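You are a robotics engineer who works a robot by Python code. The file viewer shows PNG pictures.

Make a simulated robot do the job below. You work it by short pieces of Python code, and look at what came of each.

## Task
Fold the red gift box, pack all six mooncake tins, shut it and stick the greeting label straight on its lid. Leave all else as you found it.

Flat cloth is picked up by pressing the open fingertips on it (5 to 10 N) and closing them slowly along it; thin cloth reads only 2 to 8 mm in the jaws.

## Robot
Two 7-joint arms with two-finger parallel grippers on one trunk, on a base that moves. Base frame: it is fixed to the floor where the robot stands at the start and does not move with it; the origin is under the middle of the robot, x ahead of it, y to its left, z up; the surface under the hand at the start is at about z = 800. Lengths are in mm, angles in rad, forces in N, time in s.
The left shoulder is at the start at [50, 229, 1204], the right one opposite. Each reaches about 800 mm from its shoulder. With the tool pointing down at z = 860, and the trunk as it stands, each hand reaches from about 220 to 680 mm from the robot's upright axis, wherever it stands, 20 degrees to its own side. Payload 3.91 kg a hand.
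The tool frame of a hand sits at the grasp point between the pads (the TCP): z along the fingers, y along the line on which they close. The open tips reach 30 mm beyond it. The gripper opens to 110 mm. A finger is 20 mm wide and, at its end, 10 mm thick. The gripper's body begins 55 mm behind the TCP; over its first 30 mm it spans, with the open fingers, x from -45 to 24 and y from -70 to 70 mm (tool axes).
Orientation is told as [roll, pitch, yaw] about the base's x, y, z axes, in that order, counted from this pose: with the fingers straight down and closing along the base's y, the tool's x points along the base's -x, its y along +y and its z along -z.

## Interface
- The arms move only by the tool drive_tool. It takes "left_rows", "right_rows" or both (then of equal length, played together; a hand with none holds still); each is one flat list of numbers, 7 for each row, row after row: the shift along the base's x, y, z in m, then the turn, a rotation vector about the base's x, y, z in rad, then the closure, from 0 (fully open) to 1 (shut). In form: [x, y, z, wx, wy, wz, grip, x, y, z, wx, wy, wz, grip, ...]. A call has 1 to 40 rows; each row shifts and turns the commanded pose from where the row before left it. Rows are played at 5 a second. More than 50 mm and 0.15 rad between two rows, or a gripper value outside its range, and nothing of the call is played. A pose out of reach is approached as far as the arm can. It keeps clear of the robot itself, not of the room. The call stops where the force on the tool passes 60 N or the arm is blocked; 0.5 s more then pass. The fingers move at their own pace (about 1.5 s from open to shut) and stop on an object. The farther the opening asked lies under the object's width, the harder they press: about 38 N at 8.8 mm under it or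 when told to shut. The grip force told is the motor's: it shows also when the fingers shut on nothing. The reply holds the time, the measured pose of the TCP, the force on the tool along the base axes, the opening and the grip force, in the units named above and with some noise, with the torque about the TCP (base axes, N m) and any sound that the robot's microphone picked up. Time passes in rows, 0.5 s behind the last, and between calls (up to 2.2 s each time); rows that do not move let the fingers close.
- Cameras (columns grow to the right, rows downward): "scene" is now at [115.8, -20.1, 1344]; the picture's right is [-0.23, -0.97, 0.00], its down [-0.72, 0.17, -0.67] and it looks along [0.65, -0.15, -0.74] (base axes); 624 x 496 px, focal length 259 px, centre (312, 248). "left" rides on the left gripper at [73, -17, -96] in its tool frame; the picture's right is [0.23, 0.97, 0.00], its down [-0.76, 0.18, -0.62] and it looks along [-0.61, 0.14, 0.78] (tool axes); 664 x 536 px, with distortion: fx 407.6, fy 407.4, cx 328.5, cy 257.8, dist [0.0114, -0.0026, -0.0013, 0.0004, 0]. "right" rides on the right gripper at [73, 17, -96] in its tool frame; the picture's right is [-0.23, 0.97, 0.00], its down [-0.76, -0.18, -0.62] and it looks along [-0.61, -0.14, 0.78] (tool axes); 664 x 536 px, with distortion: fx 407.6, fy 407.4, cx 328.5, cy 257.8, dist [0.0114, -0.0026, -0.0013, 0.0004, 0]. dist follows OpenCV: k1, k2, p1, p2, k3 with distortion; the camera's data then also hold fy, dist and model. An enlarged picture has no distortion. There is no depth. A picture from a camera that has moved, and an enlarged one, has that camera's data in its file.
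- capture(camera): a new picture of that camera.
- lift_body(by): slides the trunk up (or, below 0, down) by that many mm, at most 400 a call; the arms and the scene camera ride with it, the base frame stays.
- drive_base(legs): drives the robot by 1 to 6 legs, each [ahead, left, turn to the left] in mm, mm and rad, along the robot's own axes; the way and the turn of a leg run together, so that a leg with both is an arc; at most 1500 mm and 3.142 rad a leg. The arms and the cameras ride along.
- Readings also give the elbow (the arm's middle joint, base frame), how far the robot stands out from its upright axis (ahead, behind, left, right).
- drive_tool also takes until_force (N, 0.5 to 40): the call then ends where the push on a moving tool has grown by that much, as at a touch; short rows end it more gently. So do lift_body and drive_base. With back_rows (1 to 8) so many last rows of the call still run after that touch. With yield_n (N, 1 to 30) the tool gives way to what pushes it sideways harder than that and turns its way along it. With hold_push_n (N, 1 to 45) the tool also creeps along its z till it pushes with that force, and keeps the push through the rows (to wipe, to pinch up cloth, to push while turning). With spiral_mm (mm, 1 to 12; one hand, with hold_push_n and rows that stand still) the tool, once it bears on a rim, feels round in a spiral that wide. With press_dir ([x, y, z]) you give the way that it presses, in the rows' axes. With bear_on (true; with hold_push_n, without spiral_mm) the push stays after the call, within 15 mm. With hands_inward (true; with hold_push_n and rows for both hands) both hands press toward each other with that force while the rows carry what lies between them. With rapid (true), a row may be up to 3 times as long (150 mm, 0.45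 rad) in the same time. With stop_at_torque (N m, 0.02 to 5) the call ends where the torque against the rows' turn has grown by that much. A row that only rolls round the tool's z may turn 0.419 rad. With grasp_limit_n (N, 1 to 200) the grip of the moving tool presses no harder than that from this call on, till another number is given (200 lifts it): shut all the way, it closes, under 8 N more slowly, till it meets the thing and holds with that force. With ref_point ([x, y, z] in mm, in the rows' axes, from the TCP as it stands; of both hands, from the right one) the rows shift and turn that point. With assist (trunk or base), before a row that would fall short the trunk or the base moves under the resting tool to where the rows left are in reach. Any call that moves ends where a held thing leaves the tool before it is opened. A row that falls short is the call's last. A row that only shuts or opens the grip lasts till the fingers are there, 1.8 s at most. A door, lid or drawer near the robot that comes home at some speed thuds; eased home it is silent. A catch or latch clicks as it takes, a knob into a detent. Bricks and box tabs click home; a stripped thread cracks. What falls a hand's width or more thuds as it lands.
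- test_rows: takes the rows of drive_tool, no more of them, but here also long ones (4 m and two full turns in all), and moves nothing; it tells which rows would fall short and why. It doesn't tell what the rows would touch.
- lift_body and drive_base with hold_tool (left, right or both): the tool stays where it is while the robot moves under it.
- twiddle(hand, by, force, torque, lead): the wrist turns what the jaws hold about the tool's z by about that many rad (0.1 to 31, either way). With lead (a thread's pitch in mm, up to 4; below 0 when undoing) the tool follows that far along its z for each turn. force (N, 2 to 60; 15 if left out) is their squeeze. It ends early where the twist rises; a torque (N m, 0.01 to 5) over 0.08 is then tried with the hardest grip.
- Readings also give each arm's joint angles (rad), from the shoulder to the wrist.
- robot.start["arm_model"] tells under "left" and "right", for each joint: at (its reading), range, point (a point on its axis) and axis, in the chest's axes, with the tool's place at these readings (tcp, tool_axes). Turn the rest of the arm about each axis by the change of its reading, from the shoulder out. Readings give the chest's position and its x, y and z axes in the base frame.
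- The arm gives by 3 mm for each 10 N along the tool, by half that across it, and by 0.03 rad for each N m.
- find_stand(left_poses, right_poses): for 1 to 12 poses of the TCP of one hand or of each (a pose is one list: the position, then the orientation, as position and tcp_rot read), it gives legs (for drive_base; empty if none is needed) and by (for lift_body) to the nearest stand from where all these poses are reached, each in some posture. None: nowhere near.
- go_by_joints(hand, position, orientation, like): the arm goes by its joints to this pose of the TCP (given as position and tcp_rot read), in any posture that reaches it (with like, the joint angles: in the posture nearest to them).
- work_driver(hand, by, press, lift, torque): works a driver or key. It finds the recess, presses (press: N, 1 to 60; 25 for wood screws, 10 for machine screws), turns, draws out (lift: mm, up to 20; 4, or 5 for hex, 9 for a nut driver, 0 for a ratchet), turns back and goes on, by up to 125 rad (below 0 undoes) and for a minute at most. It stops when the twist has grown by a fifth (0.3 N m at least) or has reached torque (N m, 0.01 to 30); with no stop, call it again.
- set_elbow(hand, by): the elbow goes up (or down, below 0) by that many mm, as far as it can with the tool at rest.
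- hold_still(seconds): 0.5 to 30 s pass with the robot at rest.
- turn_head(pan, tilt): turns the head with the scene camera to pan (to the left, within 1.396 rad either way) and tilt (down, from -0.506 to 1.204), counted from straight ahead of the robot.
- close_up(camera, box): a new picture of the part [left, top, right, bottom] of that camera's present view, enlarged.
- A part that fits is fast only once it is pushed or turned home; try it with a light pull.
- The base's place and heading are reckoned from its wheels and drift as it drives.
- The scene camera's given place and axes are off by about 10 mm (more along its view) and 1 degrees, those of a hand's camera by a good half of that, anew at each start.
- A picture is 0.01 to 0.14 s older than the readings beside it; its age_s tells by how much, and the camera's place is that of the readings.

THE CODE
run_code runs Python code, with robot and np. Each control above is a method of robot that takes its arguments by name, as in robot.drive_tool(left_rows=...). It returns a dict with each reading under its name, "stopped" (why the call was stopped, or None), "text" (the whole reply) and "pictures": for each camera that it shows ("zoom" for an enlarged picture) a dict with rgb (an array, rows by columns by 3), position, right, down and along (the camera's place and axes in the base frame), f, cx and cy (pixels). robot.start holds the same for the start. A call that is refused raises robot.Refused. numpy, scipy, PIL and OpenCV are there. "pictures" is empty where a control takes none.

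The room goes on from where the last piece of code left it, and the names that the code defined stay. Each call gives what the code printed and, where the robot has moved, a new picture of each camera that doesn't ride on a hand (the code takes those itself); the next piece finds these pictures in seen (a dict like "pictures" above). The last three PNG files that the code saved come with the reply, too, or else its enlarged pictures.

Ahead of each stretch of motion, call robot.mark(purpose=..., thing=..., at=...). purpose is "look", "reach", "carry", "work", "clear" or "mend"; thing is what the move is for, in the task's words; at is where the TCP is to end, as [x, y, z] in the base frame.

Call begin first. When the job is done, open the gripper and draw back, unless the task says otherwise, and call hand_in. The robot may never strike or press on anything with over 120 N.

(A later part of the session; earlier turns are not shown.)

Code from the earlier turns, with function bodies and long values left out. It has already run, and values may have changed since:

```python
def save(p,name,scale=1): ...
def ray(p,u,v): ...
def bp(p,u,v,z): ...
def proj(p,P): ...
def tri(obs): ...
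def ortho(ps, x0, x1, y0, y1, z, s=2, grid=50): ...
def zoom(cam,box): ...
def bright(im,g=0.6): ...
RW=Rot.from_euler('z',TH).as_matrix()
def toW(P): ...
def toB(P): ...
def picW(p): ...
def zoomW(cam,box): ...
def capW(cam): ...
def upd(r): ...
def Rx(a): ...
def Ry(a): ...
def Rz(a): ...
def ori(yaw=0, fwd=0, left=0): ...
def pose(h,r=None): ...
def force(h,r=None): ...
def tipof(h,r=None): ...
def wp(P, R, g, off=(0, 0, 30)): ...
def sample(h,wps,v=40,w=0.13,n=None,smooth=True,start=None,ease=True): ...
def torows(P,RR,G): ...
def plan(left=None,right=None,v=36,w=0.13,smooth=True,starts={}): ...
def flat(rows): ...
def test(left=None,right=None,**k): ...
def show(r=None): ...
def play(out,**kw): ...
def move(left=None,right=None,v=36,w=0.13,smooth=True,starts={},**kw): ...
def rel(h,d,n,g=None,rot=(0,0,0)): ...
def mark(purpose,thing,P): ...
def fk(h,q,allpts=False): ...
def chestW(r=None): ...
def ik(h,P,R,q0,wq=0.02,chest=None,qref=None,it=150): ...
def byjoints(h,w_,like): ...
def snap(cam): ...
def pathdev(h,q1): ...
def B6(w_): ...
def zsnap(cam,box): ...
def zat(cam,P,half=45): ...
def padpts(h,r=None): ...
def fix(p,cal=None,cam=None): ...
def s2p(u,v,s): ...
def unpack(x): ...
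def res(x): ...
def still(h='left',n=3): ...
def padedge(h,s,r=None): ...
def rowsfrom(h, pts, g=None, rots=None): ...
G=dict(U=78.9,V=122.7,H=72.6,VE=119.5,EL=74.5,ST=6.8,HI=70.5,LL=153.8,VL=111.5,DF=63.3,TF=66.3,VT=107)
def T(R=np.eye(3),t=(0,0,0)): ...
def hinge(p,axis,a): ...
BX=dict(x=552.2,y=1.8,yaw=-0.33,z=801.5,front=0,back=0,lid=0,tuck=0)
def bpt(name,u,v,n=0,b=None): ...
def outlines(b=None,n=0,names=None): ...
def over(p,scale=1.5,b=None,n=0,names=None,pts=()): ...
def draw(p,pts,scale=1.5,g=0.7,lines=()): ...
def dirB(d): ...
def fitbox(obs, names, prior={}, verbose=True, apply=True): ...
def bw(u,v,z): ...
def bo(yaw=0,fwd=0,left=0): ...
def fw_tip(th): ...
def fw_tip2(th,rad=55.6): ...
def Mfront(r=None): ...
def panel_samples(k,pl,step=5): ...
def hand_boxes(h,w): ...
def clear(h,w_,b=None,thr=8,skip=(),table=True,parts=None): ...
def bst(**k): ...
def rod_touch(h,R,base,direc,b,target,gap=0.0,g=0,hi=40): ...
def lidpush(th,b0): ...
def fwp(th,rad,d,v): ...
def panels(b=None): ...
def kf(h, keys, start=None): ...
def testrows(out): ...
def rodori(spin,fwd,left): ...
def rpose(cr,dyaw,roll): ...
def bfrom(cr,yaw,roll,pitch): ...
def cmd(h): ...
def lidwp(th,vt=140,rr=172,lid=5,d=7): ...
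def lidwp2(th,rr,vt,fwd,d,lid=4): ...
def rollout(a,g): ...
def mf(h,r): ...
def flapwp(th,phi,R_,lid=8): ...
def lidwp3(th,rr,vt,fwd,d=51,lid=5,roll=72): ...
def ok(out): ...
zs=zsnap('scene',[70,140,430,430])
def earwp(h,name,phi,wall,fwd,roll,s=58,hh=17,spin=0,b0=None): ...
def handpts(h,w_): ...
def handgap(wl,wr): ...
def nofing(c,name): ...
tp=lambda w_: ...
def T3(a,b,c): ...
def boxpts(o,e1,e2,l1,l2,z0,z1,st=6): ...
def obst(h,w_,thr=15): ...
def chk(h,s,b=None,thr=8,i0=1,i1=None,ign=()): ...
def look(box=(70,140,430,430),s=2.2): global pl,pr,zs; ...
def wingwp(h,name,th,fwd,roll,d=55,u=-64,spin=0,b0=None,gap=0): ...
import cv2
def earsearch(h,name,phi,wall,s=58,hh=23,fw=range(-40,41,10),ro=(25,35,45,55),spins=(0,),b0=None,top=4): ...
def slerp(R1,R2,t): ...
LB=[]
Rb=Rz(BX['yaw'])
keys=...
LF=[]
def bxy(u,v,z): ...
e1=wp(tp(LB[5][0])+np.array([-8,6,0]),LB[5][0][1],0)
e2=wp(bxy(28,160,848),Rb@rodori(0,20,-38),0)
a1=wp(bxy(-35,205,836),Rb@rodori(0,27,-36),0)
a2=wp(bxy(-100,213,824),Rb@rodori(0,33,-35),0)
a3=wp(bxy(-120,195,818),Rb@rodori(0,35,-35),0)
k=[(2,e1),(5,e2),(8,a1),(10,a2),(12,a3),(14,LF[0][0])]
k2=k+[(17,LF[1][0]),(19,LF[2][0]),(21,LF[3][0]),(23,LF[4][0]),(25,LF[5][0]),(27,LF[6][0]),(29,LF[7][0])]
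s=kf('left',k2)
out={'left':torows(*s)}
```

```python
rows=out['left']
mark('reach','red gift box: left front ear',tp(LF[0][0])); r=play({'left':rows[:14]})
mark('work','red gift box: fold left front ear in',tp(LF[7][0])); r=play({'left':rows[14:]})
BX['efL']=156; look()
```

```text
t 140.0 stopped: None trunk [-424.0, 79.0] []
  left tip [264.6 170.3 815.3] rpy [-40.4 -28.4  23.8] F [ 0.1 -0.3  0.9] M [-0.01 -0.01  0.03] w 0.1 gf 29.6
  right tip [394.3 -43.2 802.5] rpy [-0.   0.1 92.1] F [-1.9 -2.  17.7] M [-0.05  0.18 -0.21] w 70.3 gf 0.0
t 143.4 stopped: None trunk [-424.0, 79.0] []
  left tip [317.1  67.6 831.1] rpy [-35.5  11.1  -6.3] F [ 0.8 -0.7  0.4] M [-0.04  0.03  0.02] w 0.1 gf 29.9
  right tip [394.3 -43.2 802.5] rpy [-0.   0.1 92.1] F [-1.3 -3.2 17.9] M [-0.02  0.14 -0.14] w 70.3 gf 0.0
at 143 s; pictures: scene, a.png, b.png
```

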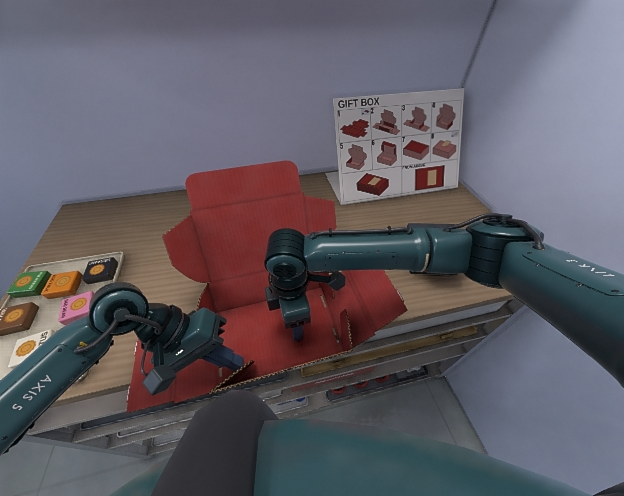

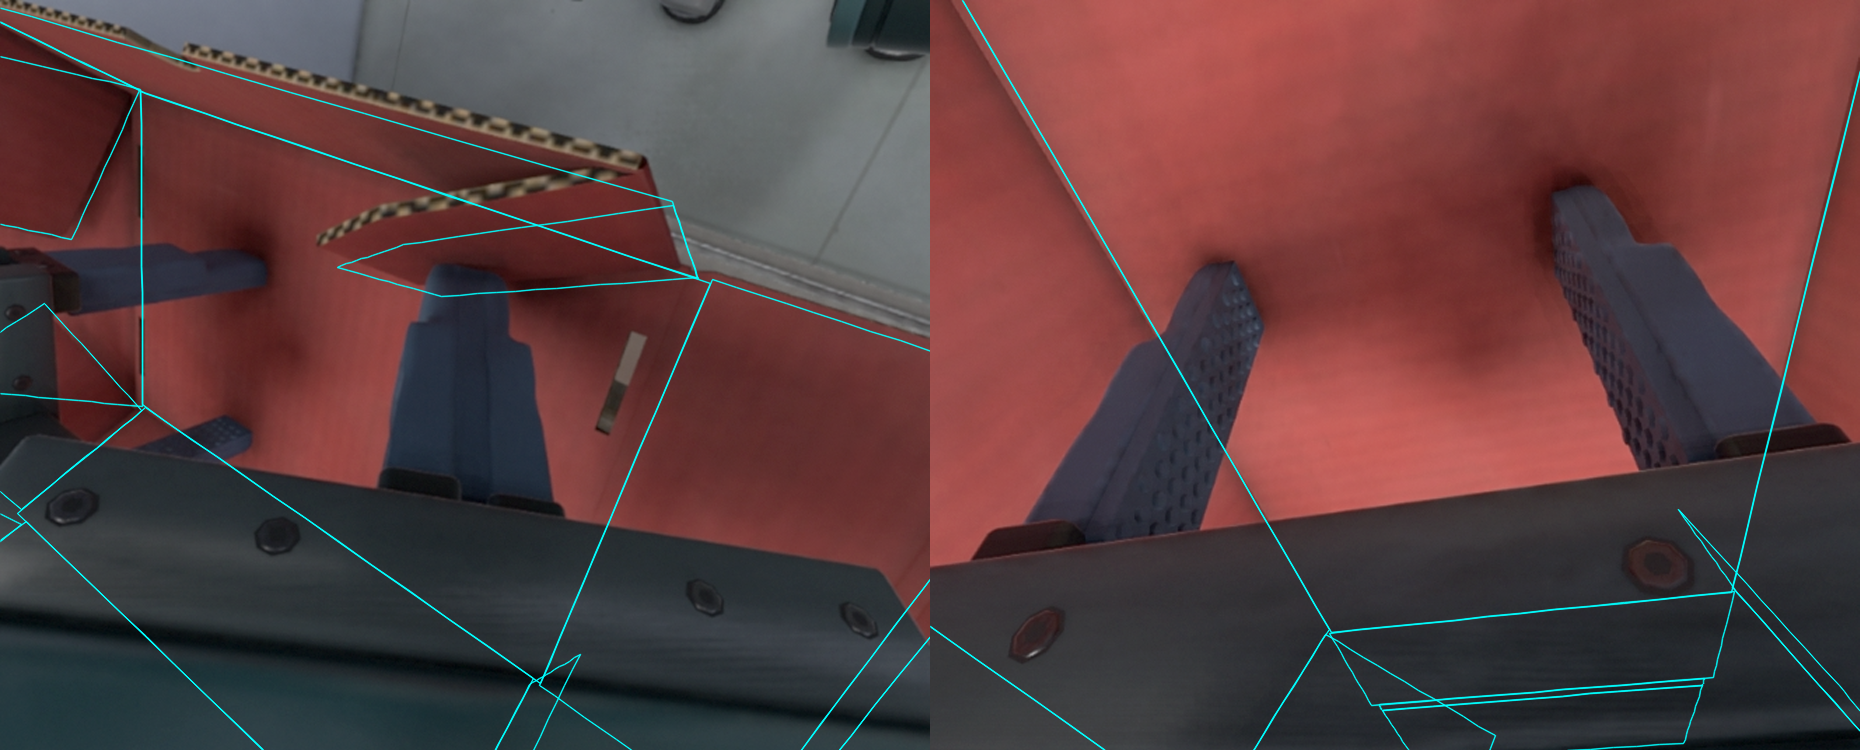

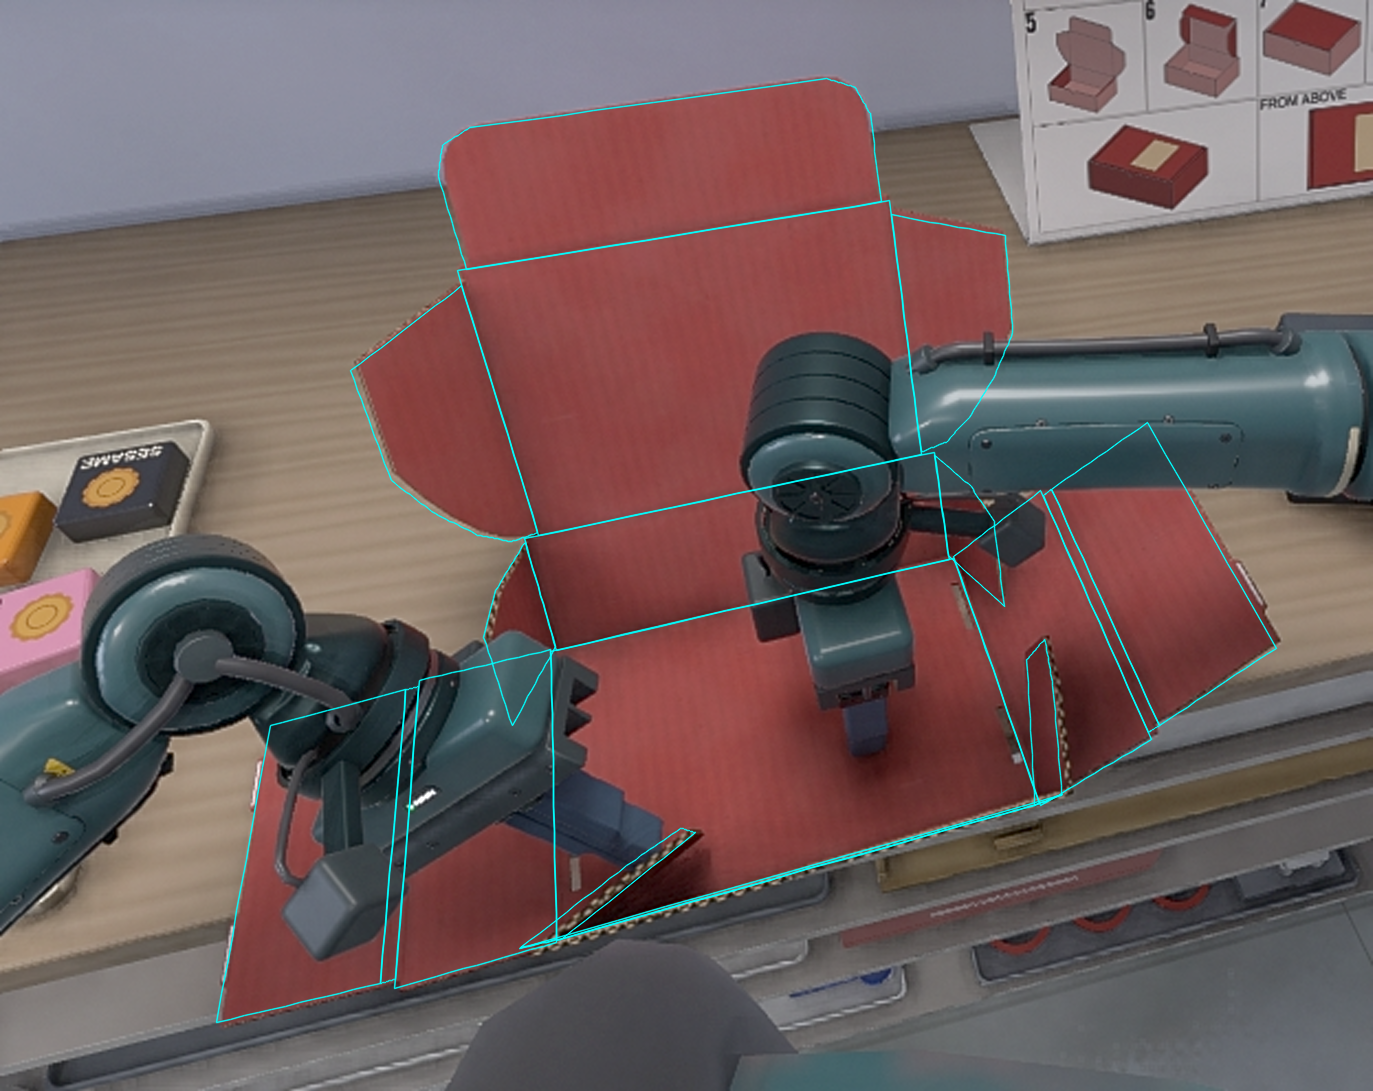

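```python
BX.update(efL=80,front=71)
V2=G['V']+G['H']+0.4+G['ST']
def innerwp(h,side,o,s_,i_,fwd,roll,g,r_=50,u=-22,b0=None,gap=0,spin=0):
    b=dict(b0 or BX); b['o'+side]=o; b['s'+side]=s_; b['i'+side]=i_; sv=1 if side=='L' else -1
    R_=Rz(b['yaw'])@rodori(spin,fwd,-sv*roll); M=panels(b)['i'+side][0]
    base=(M@np.array([u,sv*(V2+r_),0,1]))[:3]+R_[:,1]*sv*(g/2+5)   # inner fingertip centre at the aim point
    P=rod_touch(h,R_,base,-M[:3,2],b,['i'+side],hi=60,gap=gap,g=g)
    return wp(P,R_,g),b
keysW=[(0,0,0,48,33,0,38,-63),(15,0,0,48,34,0,38,-63),(35,0,0,44,40,0,40,-60),(55,0,0,30,48,10,45,-50),(75,0,0,15,46,28,50,-35),(93,0,0,5,42,44,52,-24),(93,22,0,0,32,56,52,-22),(93,47,0,0,18,60,52,-22)]
LW=[]
for o,s_,i_,fwd,roll,g,r_,u in keysW:
    b0=bst(efL=95,ebL=95) if o>80 else None
    w_,b_=innerwp('left','L',o,s_,i_,fwd,roll,g,r_,u,b0=b0); LW.append((w_,b_))
    print(o,s_,np.round(tp(w_),1),[c for c in clear('left',w_,b_,thr=12)+obst('left',w_)], handgap(w_,(pose('right')[0],pose('right')[1],70)))
```

```text
0 0 [308.5 240.8 771.5] [('tip+', 'iL', 8.9), ('fin+', 'iL', 7.2), ('tip-', 'iL', 3.5), ('fin-', 'iL', 0.0)] 242.0
15 0 [308.4 243.3 804.9] [('fin+', 'iL', 10.8), ('tip-', 'iL', 4.7), ('fin-', 'iL', 0.0)] 243.0
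35 0 [311.7 231.8 851.4] [('tip-', 'iL', 7.1), ('fin-', 'iL', 0.1)] 229.0
55 0 [322.6 203.8 891.9] [('tip-', 'iL', 1.5), ('fin-', 'iL', -0.0)] 195.0
75 0 [338.5 171.5 911.9] [('tip-', 'iL', 0.0), ('fin-', 'iL', 6.7)] 155.0
93 0 [350.5 138.3 915.3] [('tip-', 'iL', 0.1)] 114.0
93 22 [353.  122.3 911.6] [('tip-', 'iL', 0.0)] 89.0
93 47 [353.5 106.  903.2] [('tip-', 'iL', 0.0)] 67.0
at 143 s; pictures: none, as the robot has not moved
```

```python
e1=wp(tp(LF[5][0])+np.array([8,6,0]),LF[5][0][1],0)
e2=wp((336,168,838),Rb@rodori(0,14,-40),0)
e3=wp((292,215,824),Rb@rodori(0,34,-36),0)
e4=wp((272,236,798),Rb@rodori(0,45,-33),0)
e5=wp(tp(LW[0][0])+np.array([-16,0,-6]),LW[0][0][1],0)
k=[(2,e1),(5,e2),(8,e3),(10,e4),(12,e5),(14,LW[0][0])]
s=kf('left',k); chk('left',s,i0=4)
k2=k+[(17,LW[1][0]),(20,LW[2][0]),(23,LW[3][0]),(26,LW[4][0]),(29,LW[5][0]),(32,LW[6][0]),(35,LW[7][0])]
s=kf('left',k2); out={'left':torows(*s)}; testrows(out); rows=out['left']
if ok(out):
    mark('reach','red gift box: left side wall',tp(LW[0][0])); r=play({'left':rows[:14]}); look()
```

```text
left 14 [('fin+', 'iL', 7.2), ('tip-', 'iL', 3.5), ('fin-', 'iL', 0.0)]
left 35 rows; max step 27.8 0.119
every row is in reach
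t 147.2 stopped: None trunk [-424.0, 79.0] []
  left tip [310.2 243.5 773.8] rpy [-44.3 -38.3  32.7] F [-1.5  0.3 -0.6] M [-0.03 -0.07 -0.03] w 0.1 gf 30.1
  right tip [394.4 -43.1 802.5] rpy [ 0.   0.1 92.2] F [-1.4 -2.5 18.6] M [-0.03  0.13 -0.16] w 70.3 gf 0.1
at 147 s; pictures: scene, a.png, b.png
```

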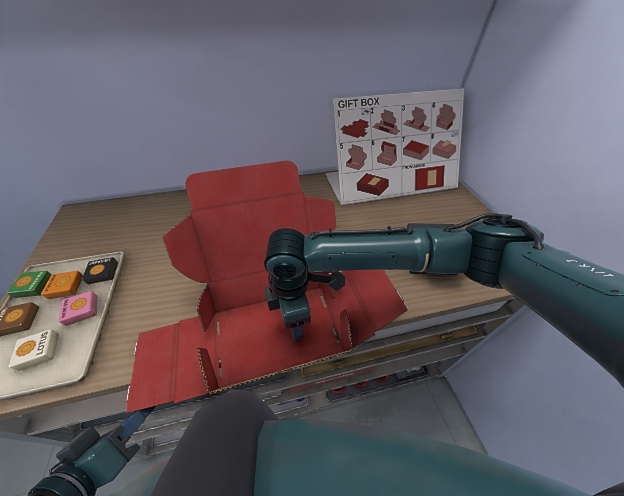

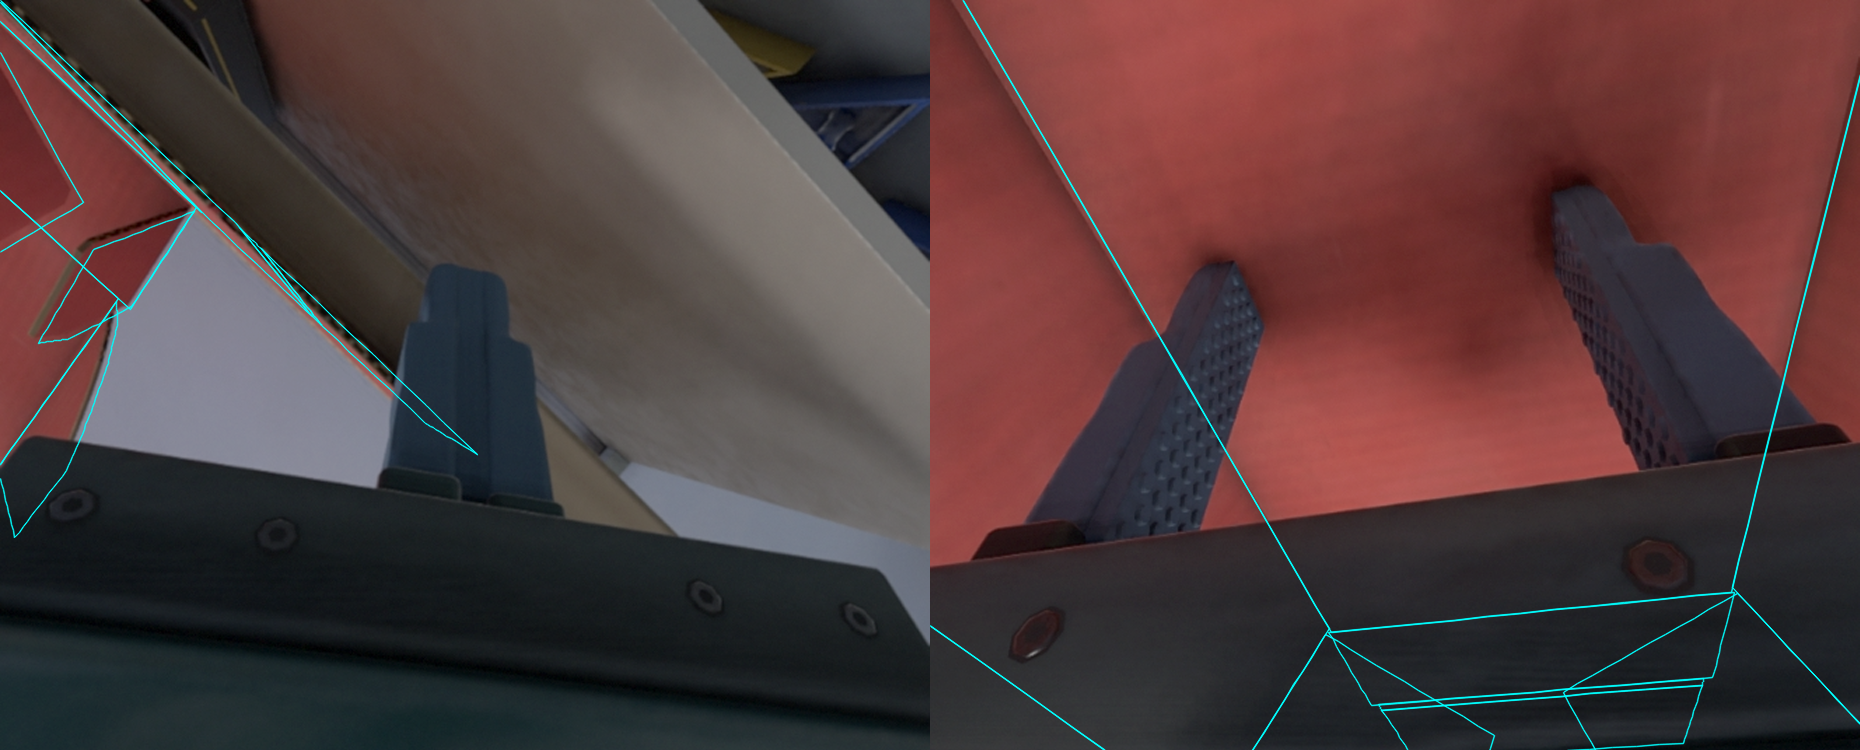

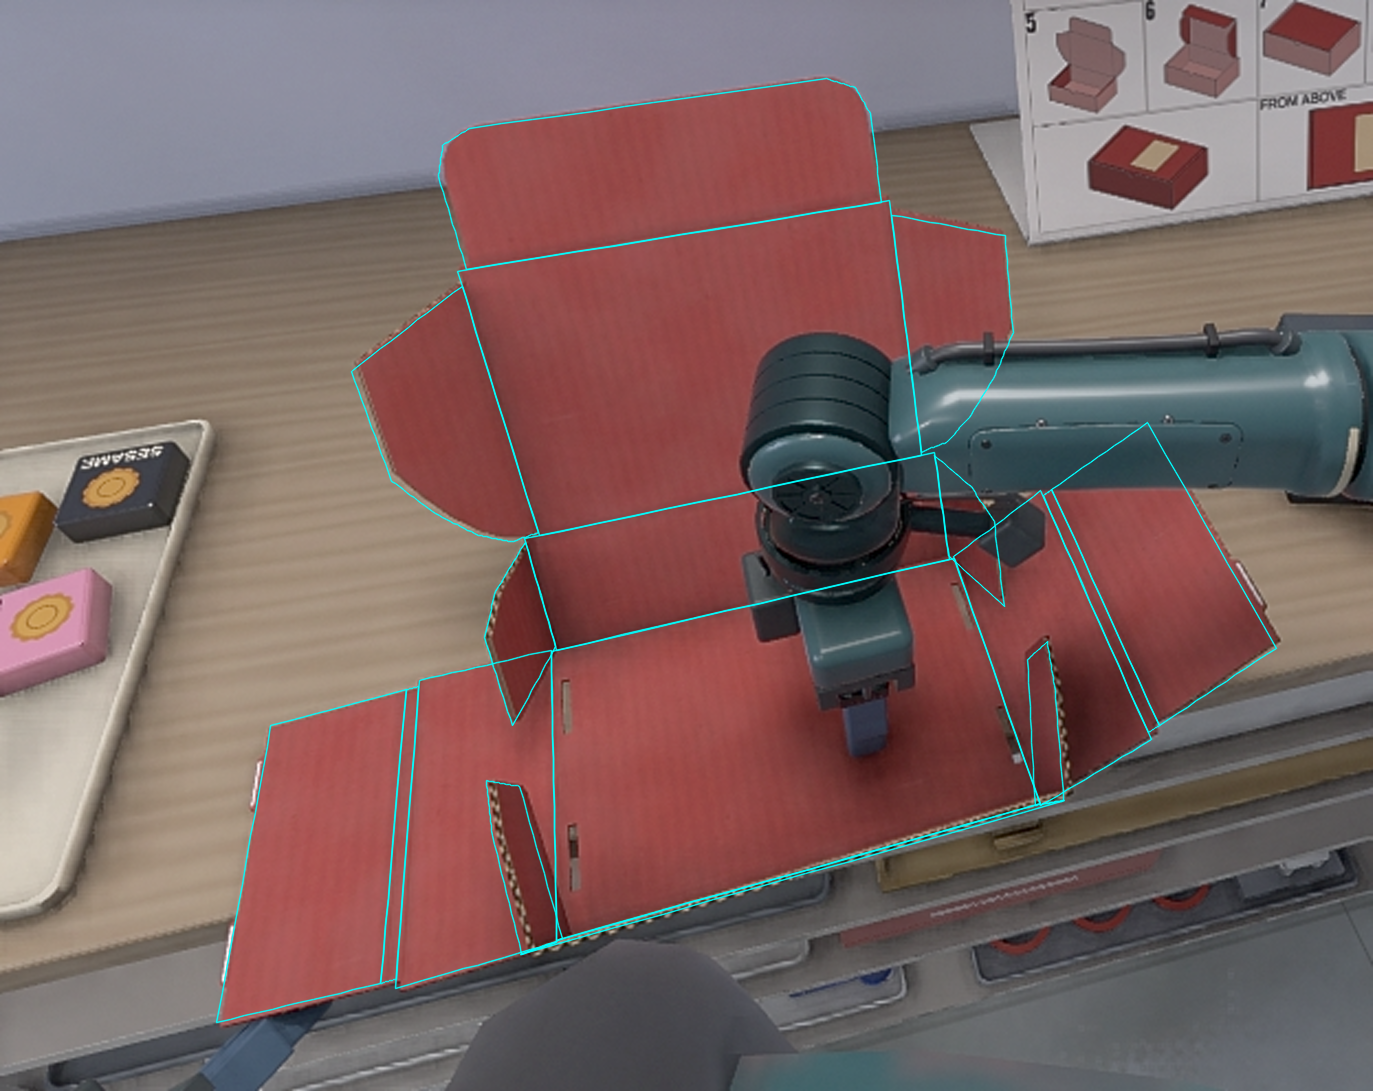

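```python
ZTRAY=zsnap('scene',[0,240,160,400]); save(bright(ZTRAY['rgb']) if False else cv2.resize(ZTRAY['rgb'],None,fx=2,fy=2,interpolation=cv2.INTER_CUBIC),'c.png')
mark('work','red gift box: raise left side wall',tp(LW[5][0])); r=play({'left':rows[14:29]})
BX.update(oL=93,efL=92,ebL=92); look()
```

```text
t 150.7 stopped: None trunk [-424.0, 79.0] []
  left tip [349.7 139.5 917.6] rpy [-42.6  -3.6   5. ] F [-0.   0.9  0.3] M [-0.03  0.01  0.  ] w 44.4 gf 0.0
  right tip [396.4 -41.7 803. ] rpy [-0.2 -0.1 91.7] F [ 0.6 -0.9 16.2] M [-0.01  0.19 -0.22] w 70.3 gf 0.1
at 151 s; pictures: scene, c.png, a.png, b.png
```

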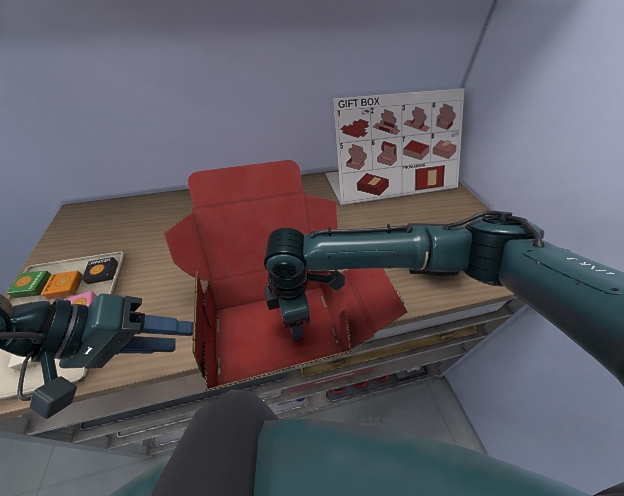

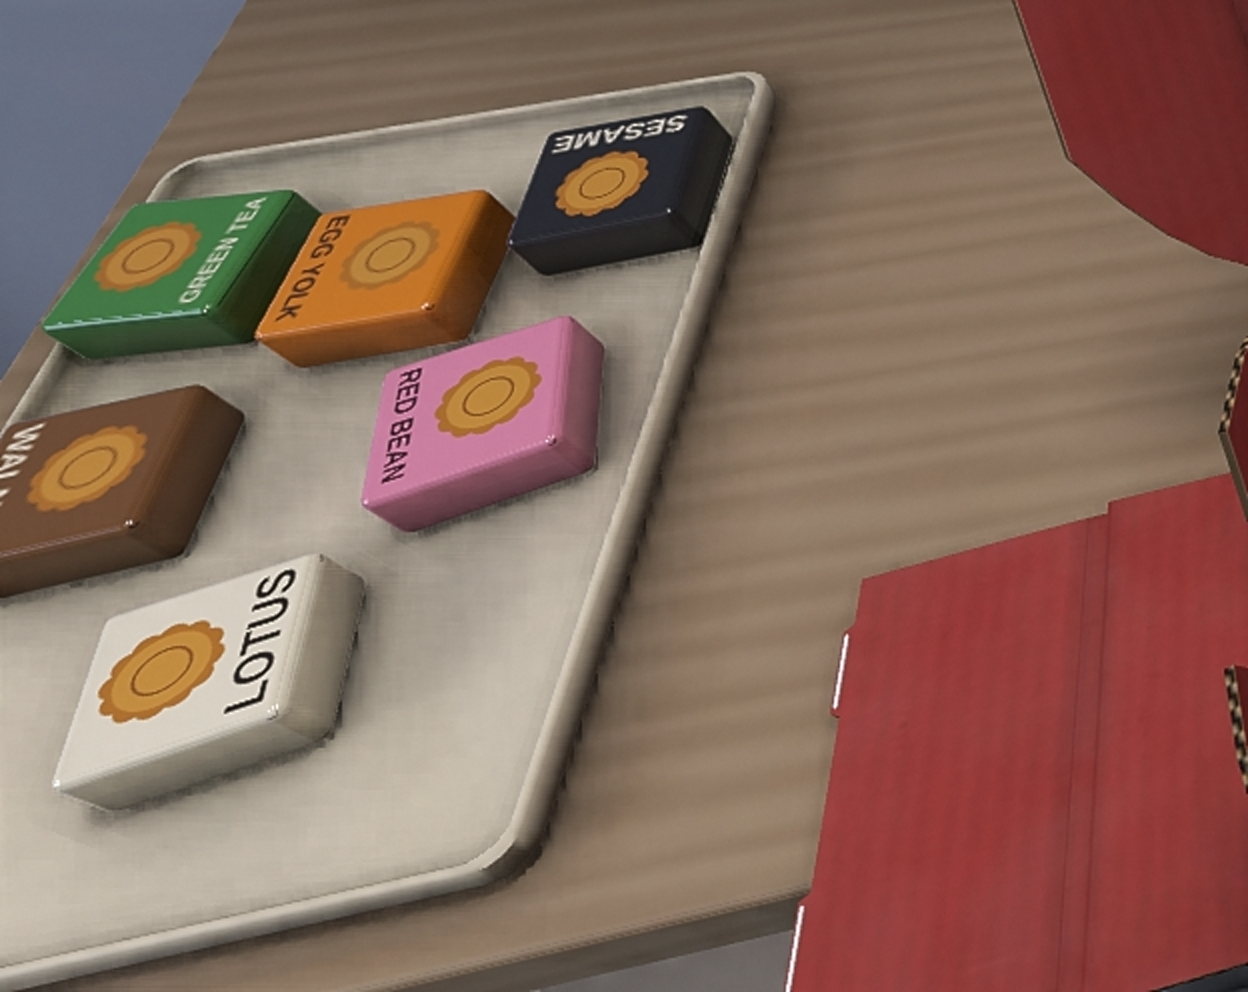

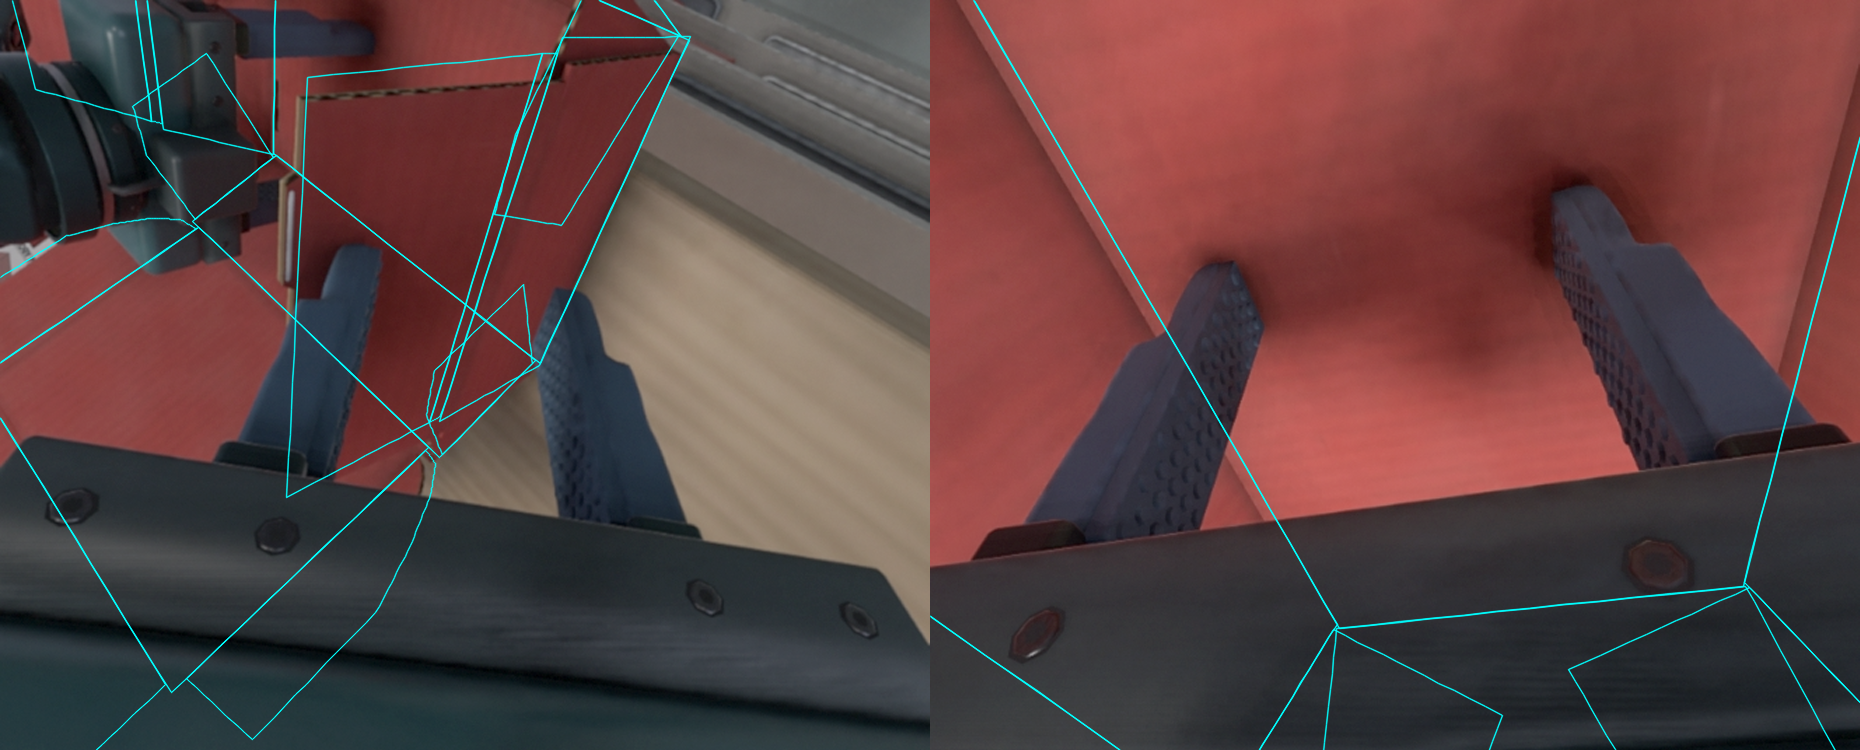

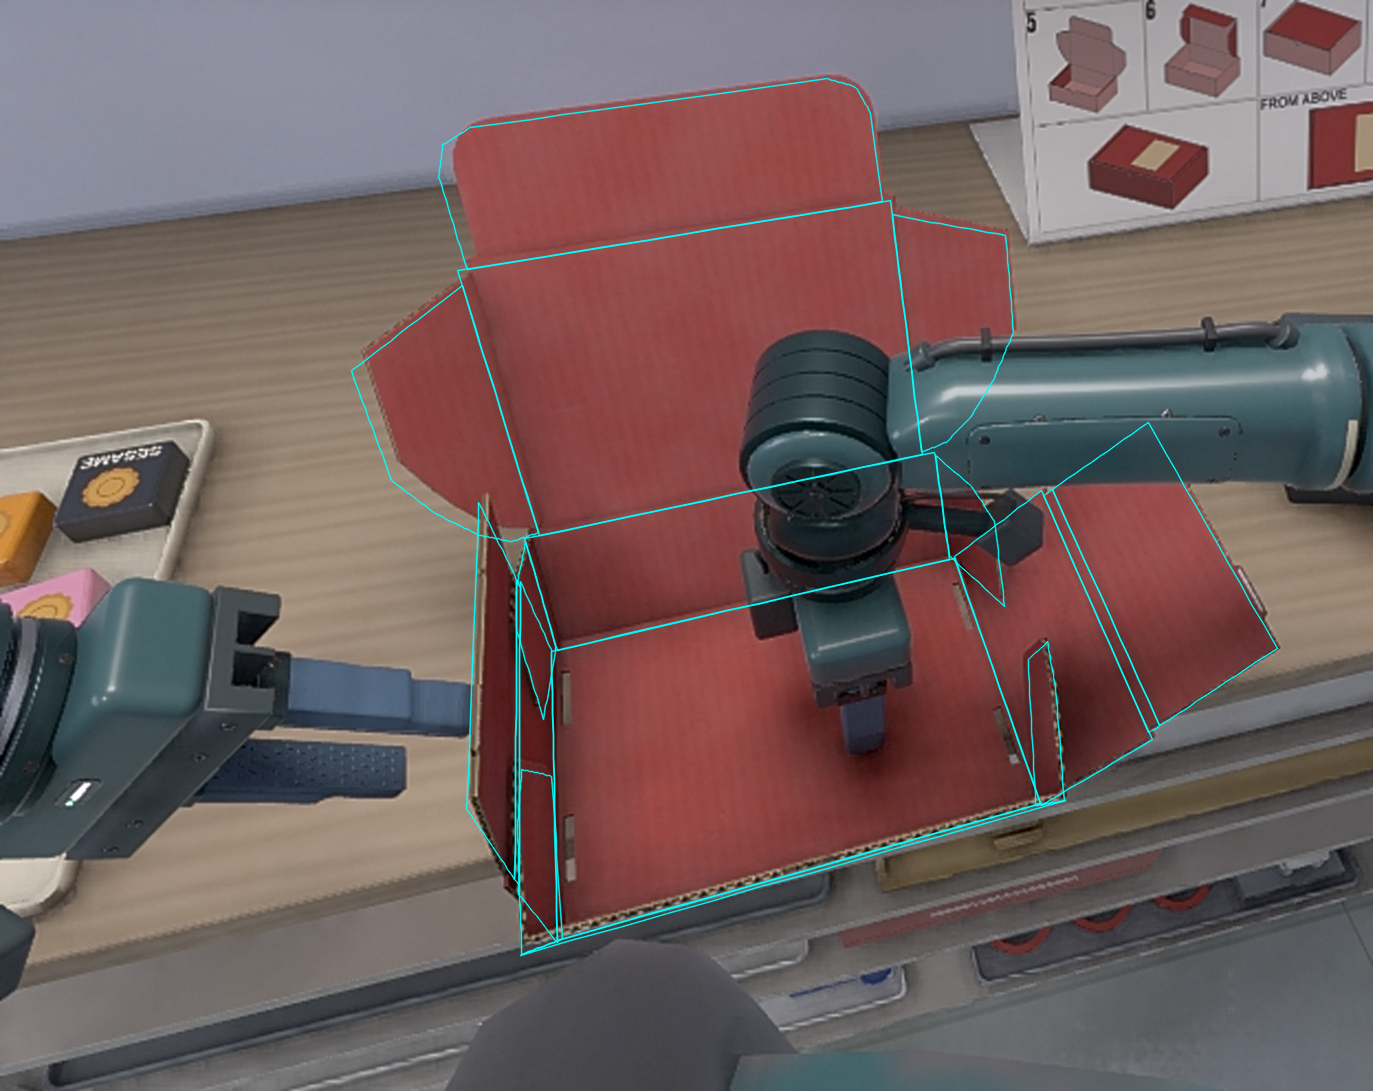

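```python
obs=[(zs,2.2,'base',58,116.2,1,566,672),(zs,2.2,'base',26,116.2,1,567,724),(zs,2.2,'base',-26,116.2,1,570,816),(zs,2.2,'base',-58,116.2,1,571,880),(zs,2.2,'base',58,-116.2,1,957,584),(zs,2.2,'base',26,-116.2,1,971,627),(zs,2.2,'base',-26,-116.2,1,998,707),(zs,2.2,'base',-58,-116.2,1,1015,764)]
print(fitbox(obs,['x','y','yaw'])); print(BX)
```

```text
{'x': 382.12, 'y': -3.43, 'yaw': 1.17} resid mm [ 0.3 -0.2  0.3 -0.3 -0.2  0.3 -0.1  0.2 -0.7 -0.7 -0.   0.5 -0.2  0.8  0.5 -0.5]
{'x': 382.12, 'y': -3.43, 'yaw': 1.17}
{'x': 382.12, 'y': -3.43, 'yaw': 1.17, 'z': 801.5, 'front': 71, 'back': 60, 'lid': 4.68, 'tuck': 0, 'efL': 92, 'ebL': 92, 'oL': 93, 'sL': 0, 'iL': 0, 'dL': 40.37, 'efR': 76, 'ebR': 80, 'oR': 43, 'sR': 0, 'iR': 0, 'dR': 0, 'roll': 0, 'pitch': 0}
at 151 s; pictures: none, as the robot has not moved
```

```python
Rb=Rz(BX['yaw']); RH=ori(90+BX['yaw'],0,0)
# left eases the wing back to ~52 deg
wb1,_=innerwp('left','L',72,0,0,6,46,44,52,-24); wb2,b2=innerwp('left','L',52,0,0,8,50,44,50,-24)
for w_,b_ in((wb1,bst(oL=72)),(wb2,b2)): print(np.round(tp(w_),1),clear('left',w_,b_,thr=12),obst('left',w_,thr=25))
pR,RR_=cmd('right'); print(pR+30*RR_[:,2])
vA=-40
kR=[(4,(pR,RR_,70)),(7,wp(bxy(6,vA,862),RH,86)),(9,wp(bxy(-28,vA,886),RH,104)),(11,wp(bxy(-59,vA,878),RH,106)),(13,wp(bxy(-59,vA,822),RH,106)),(15,wp(bxy(-59,vA,796.5),RH,106))]
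sR=kf('right',kR,start=(pR,RR_)); chk('right',sR,b=bst(oL=52,efL=80,ebL=80),i0=6,i1=14)
kL=[(2,wb1),(5,wb2),(15,wb2)]
sL=kf('left',kL)
out={'left':torows(*sL),'right':torows(*sR)}; testrows(out)
```

```text
[354.3 183.3 905.8] [('tip-', 'iL', 0.1), ('fin-', 'iL', 9.2)] []
[353.5 220.9 879.3] [('tip-', 'iL', 0.1), ('fin-', 'iL', 3.7)] []
[396.151 -41.333 798.14 ]
left 15 rows; max step 25.8 0.032
right 15 rows; max step 30.6 0.003
every row is in reach
at 151 s; pictures: scene
```

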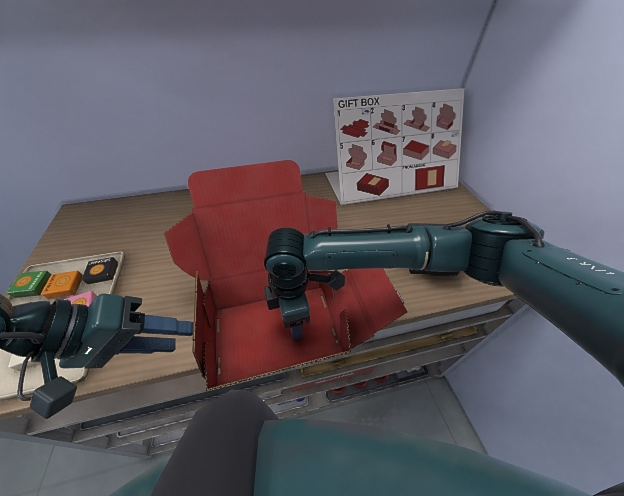

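```python
mark('reach','red gift box: front wall and floor',bxy(-59,vA,803)); r=play(out); BX.update(oL=52,efL=80,ebL=80); look()
```

```text
t 154.1 stopped: None trunk [-424.0, 79.0] []
  left tip [355.9 221.1 879.5] rpy [-49.7  -5.5   7.5] F [ 0.2  1.  -0.6] M [-0.02 -0.01 -0.03] w 44.3 gf 0.1
  right tip [322.6 -47.  800.8] rpy [-1.2  0.1 91.3] F [-5.4 -3.2 21.2] M [-0.1  -1.   -0.19] w 105.1 gf 0.0
at 154 s; pictures: scene, a.png, b.png
```

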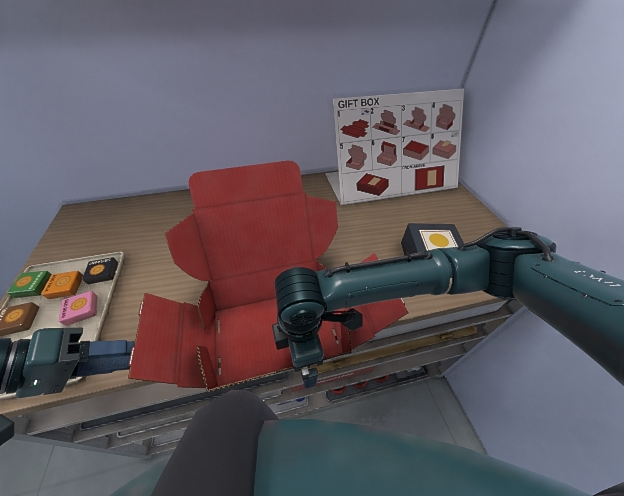

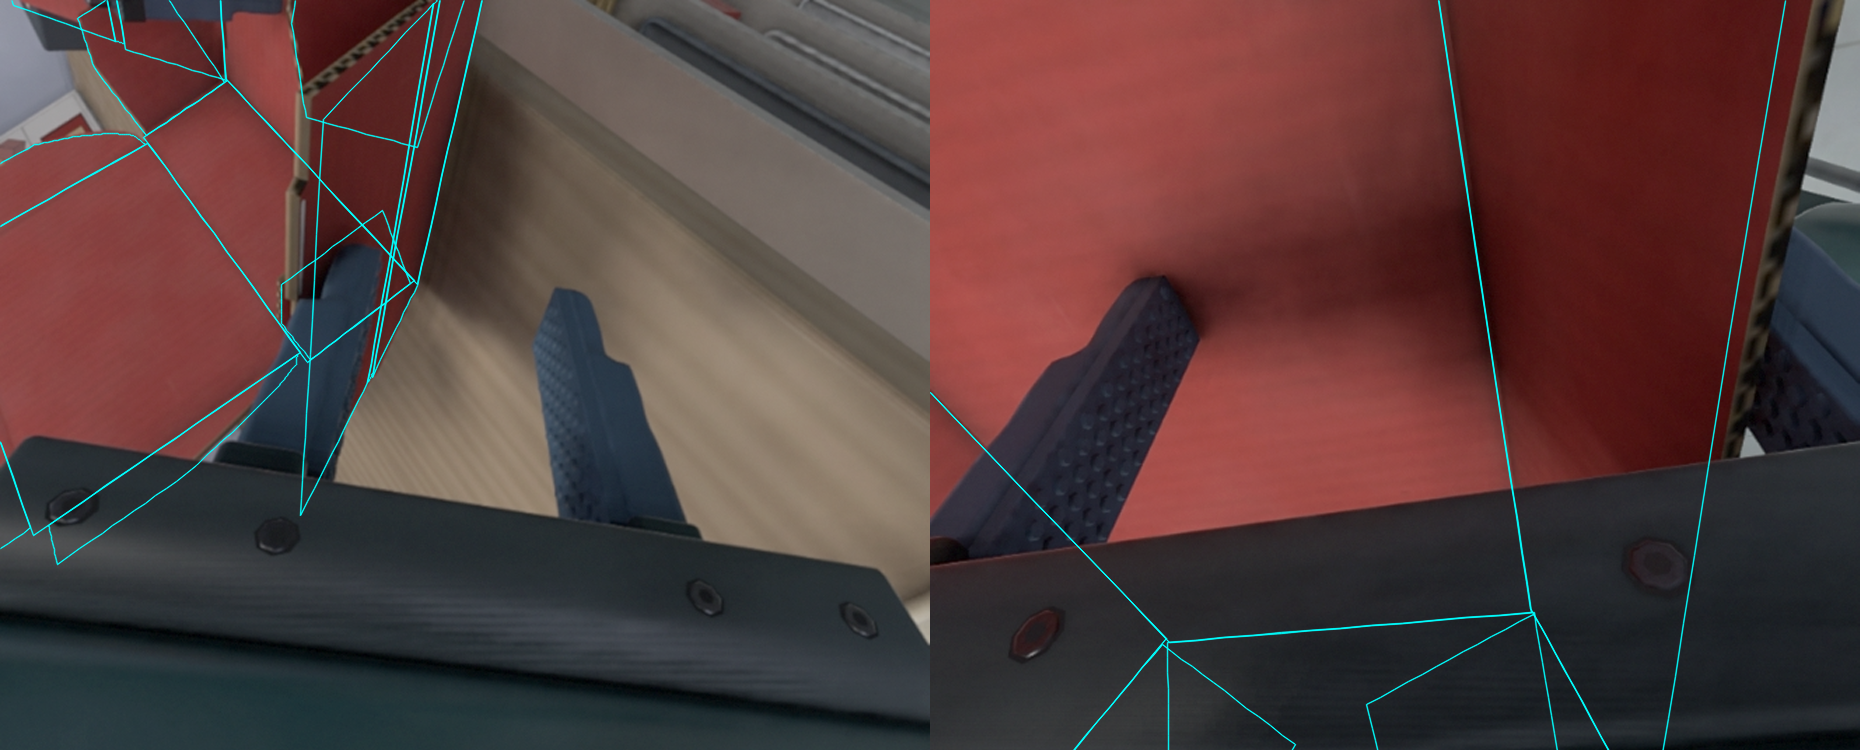

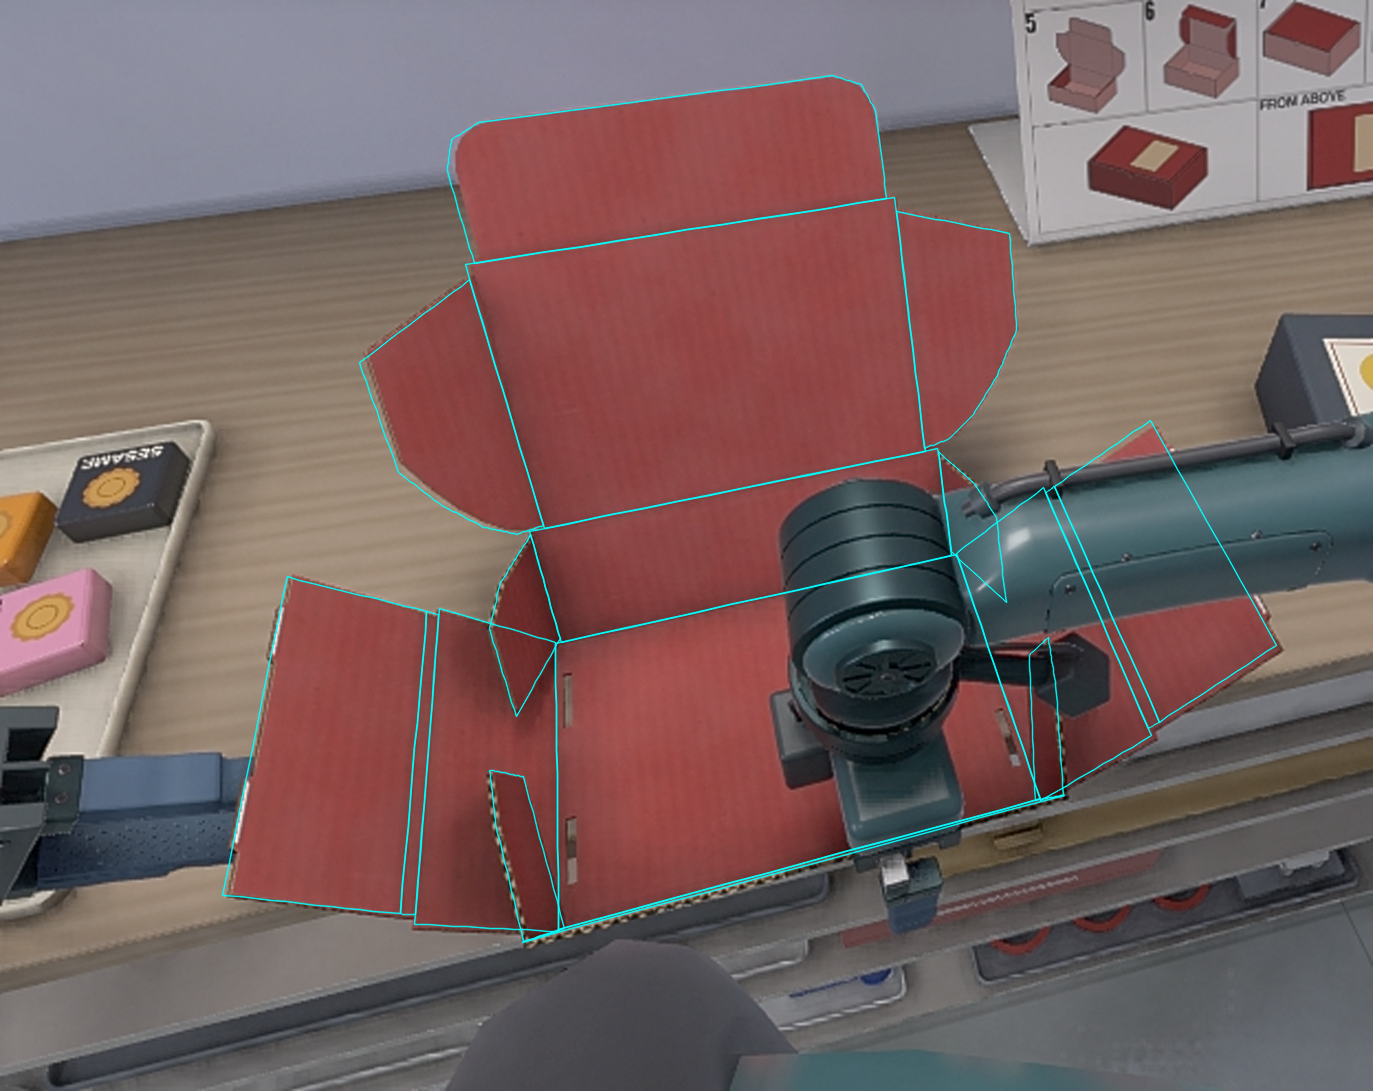

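```python
fw=Rb[:,0]
rowsR=[]
d=RW@(fw*16.5/6)/1000
for i in range(6): rowsR.append(list(d)+[0,0,0]+[1-(105.1-33.1*(i+1)/6)/110])
rowsR+= [[0,0,0,0,0,0,1-72/110]]*3
b0=bst(front=89,efL=90,ebL=90)
w75,_=innerwp('left','L',72,0,0,6,46,44,52,-24,b0=b0); w91,_=innerwp('left','L',90,0,0,4,42,46,54,-22,b0=b0)
sL=kf('left',[(2,wp(tipof('left'),pose('left')[1],44)),(6,w75),(9,w91)])
out={'left':torows(*sL),'right':rowsR}; assert ok(out)
mark('work','red gift box: front wall upright, left side wall up',tp(w91)); r=play(out); BX.update(front=89,oL=90,efL=90,ebL=90,efR=88); look()
```

```text
t 156.5 stopped: None trunk [-424.0, 79.0] []
  left tip [357.6 141.2 916. ] rpy [-42.3  -2.8   3.8] F [1.2 0.5 0.5] M [-0.07 -0.02 -0.02] w 46.5 gf 0.0
  right tip [338.7 -45.5 801.7] rpy [-1.8 -0.1 91.3] F [-6.8 -1.3 17.3] M [-0.05 -0.95 -0.11] w 74.4 gf 8.8
at 157 s; pictures: scene, a.png, b.png
```

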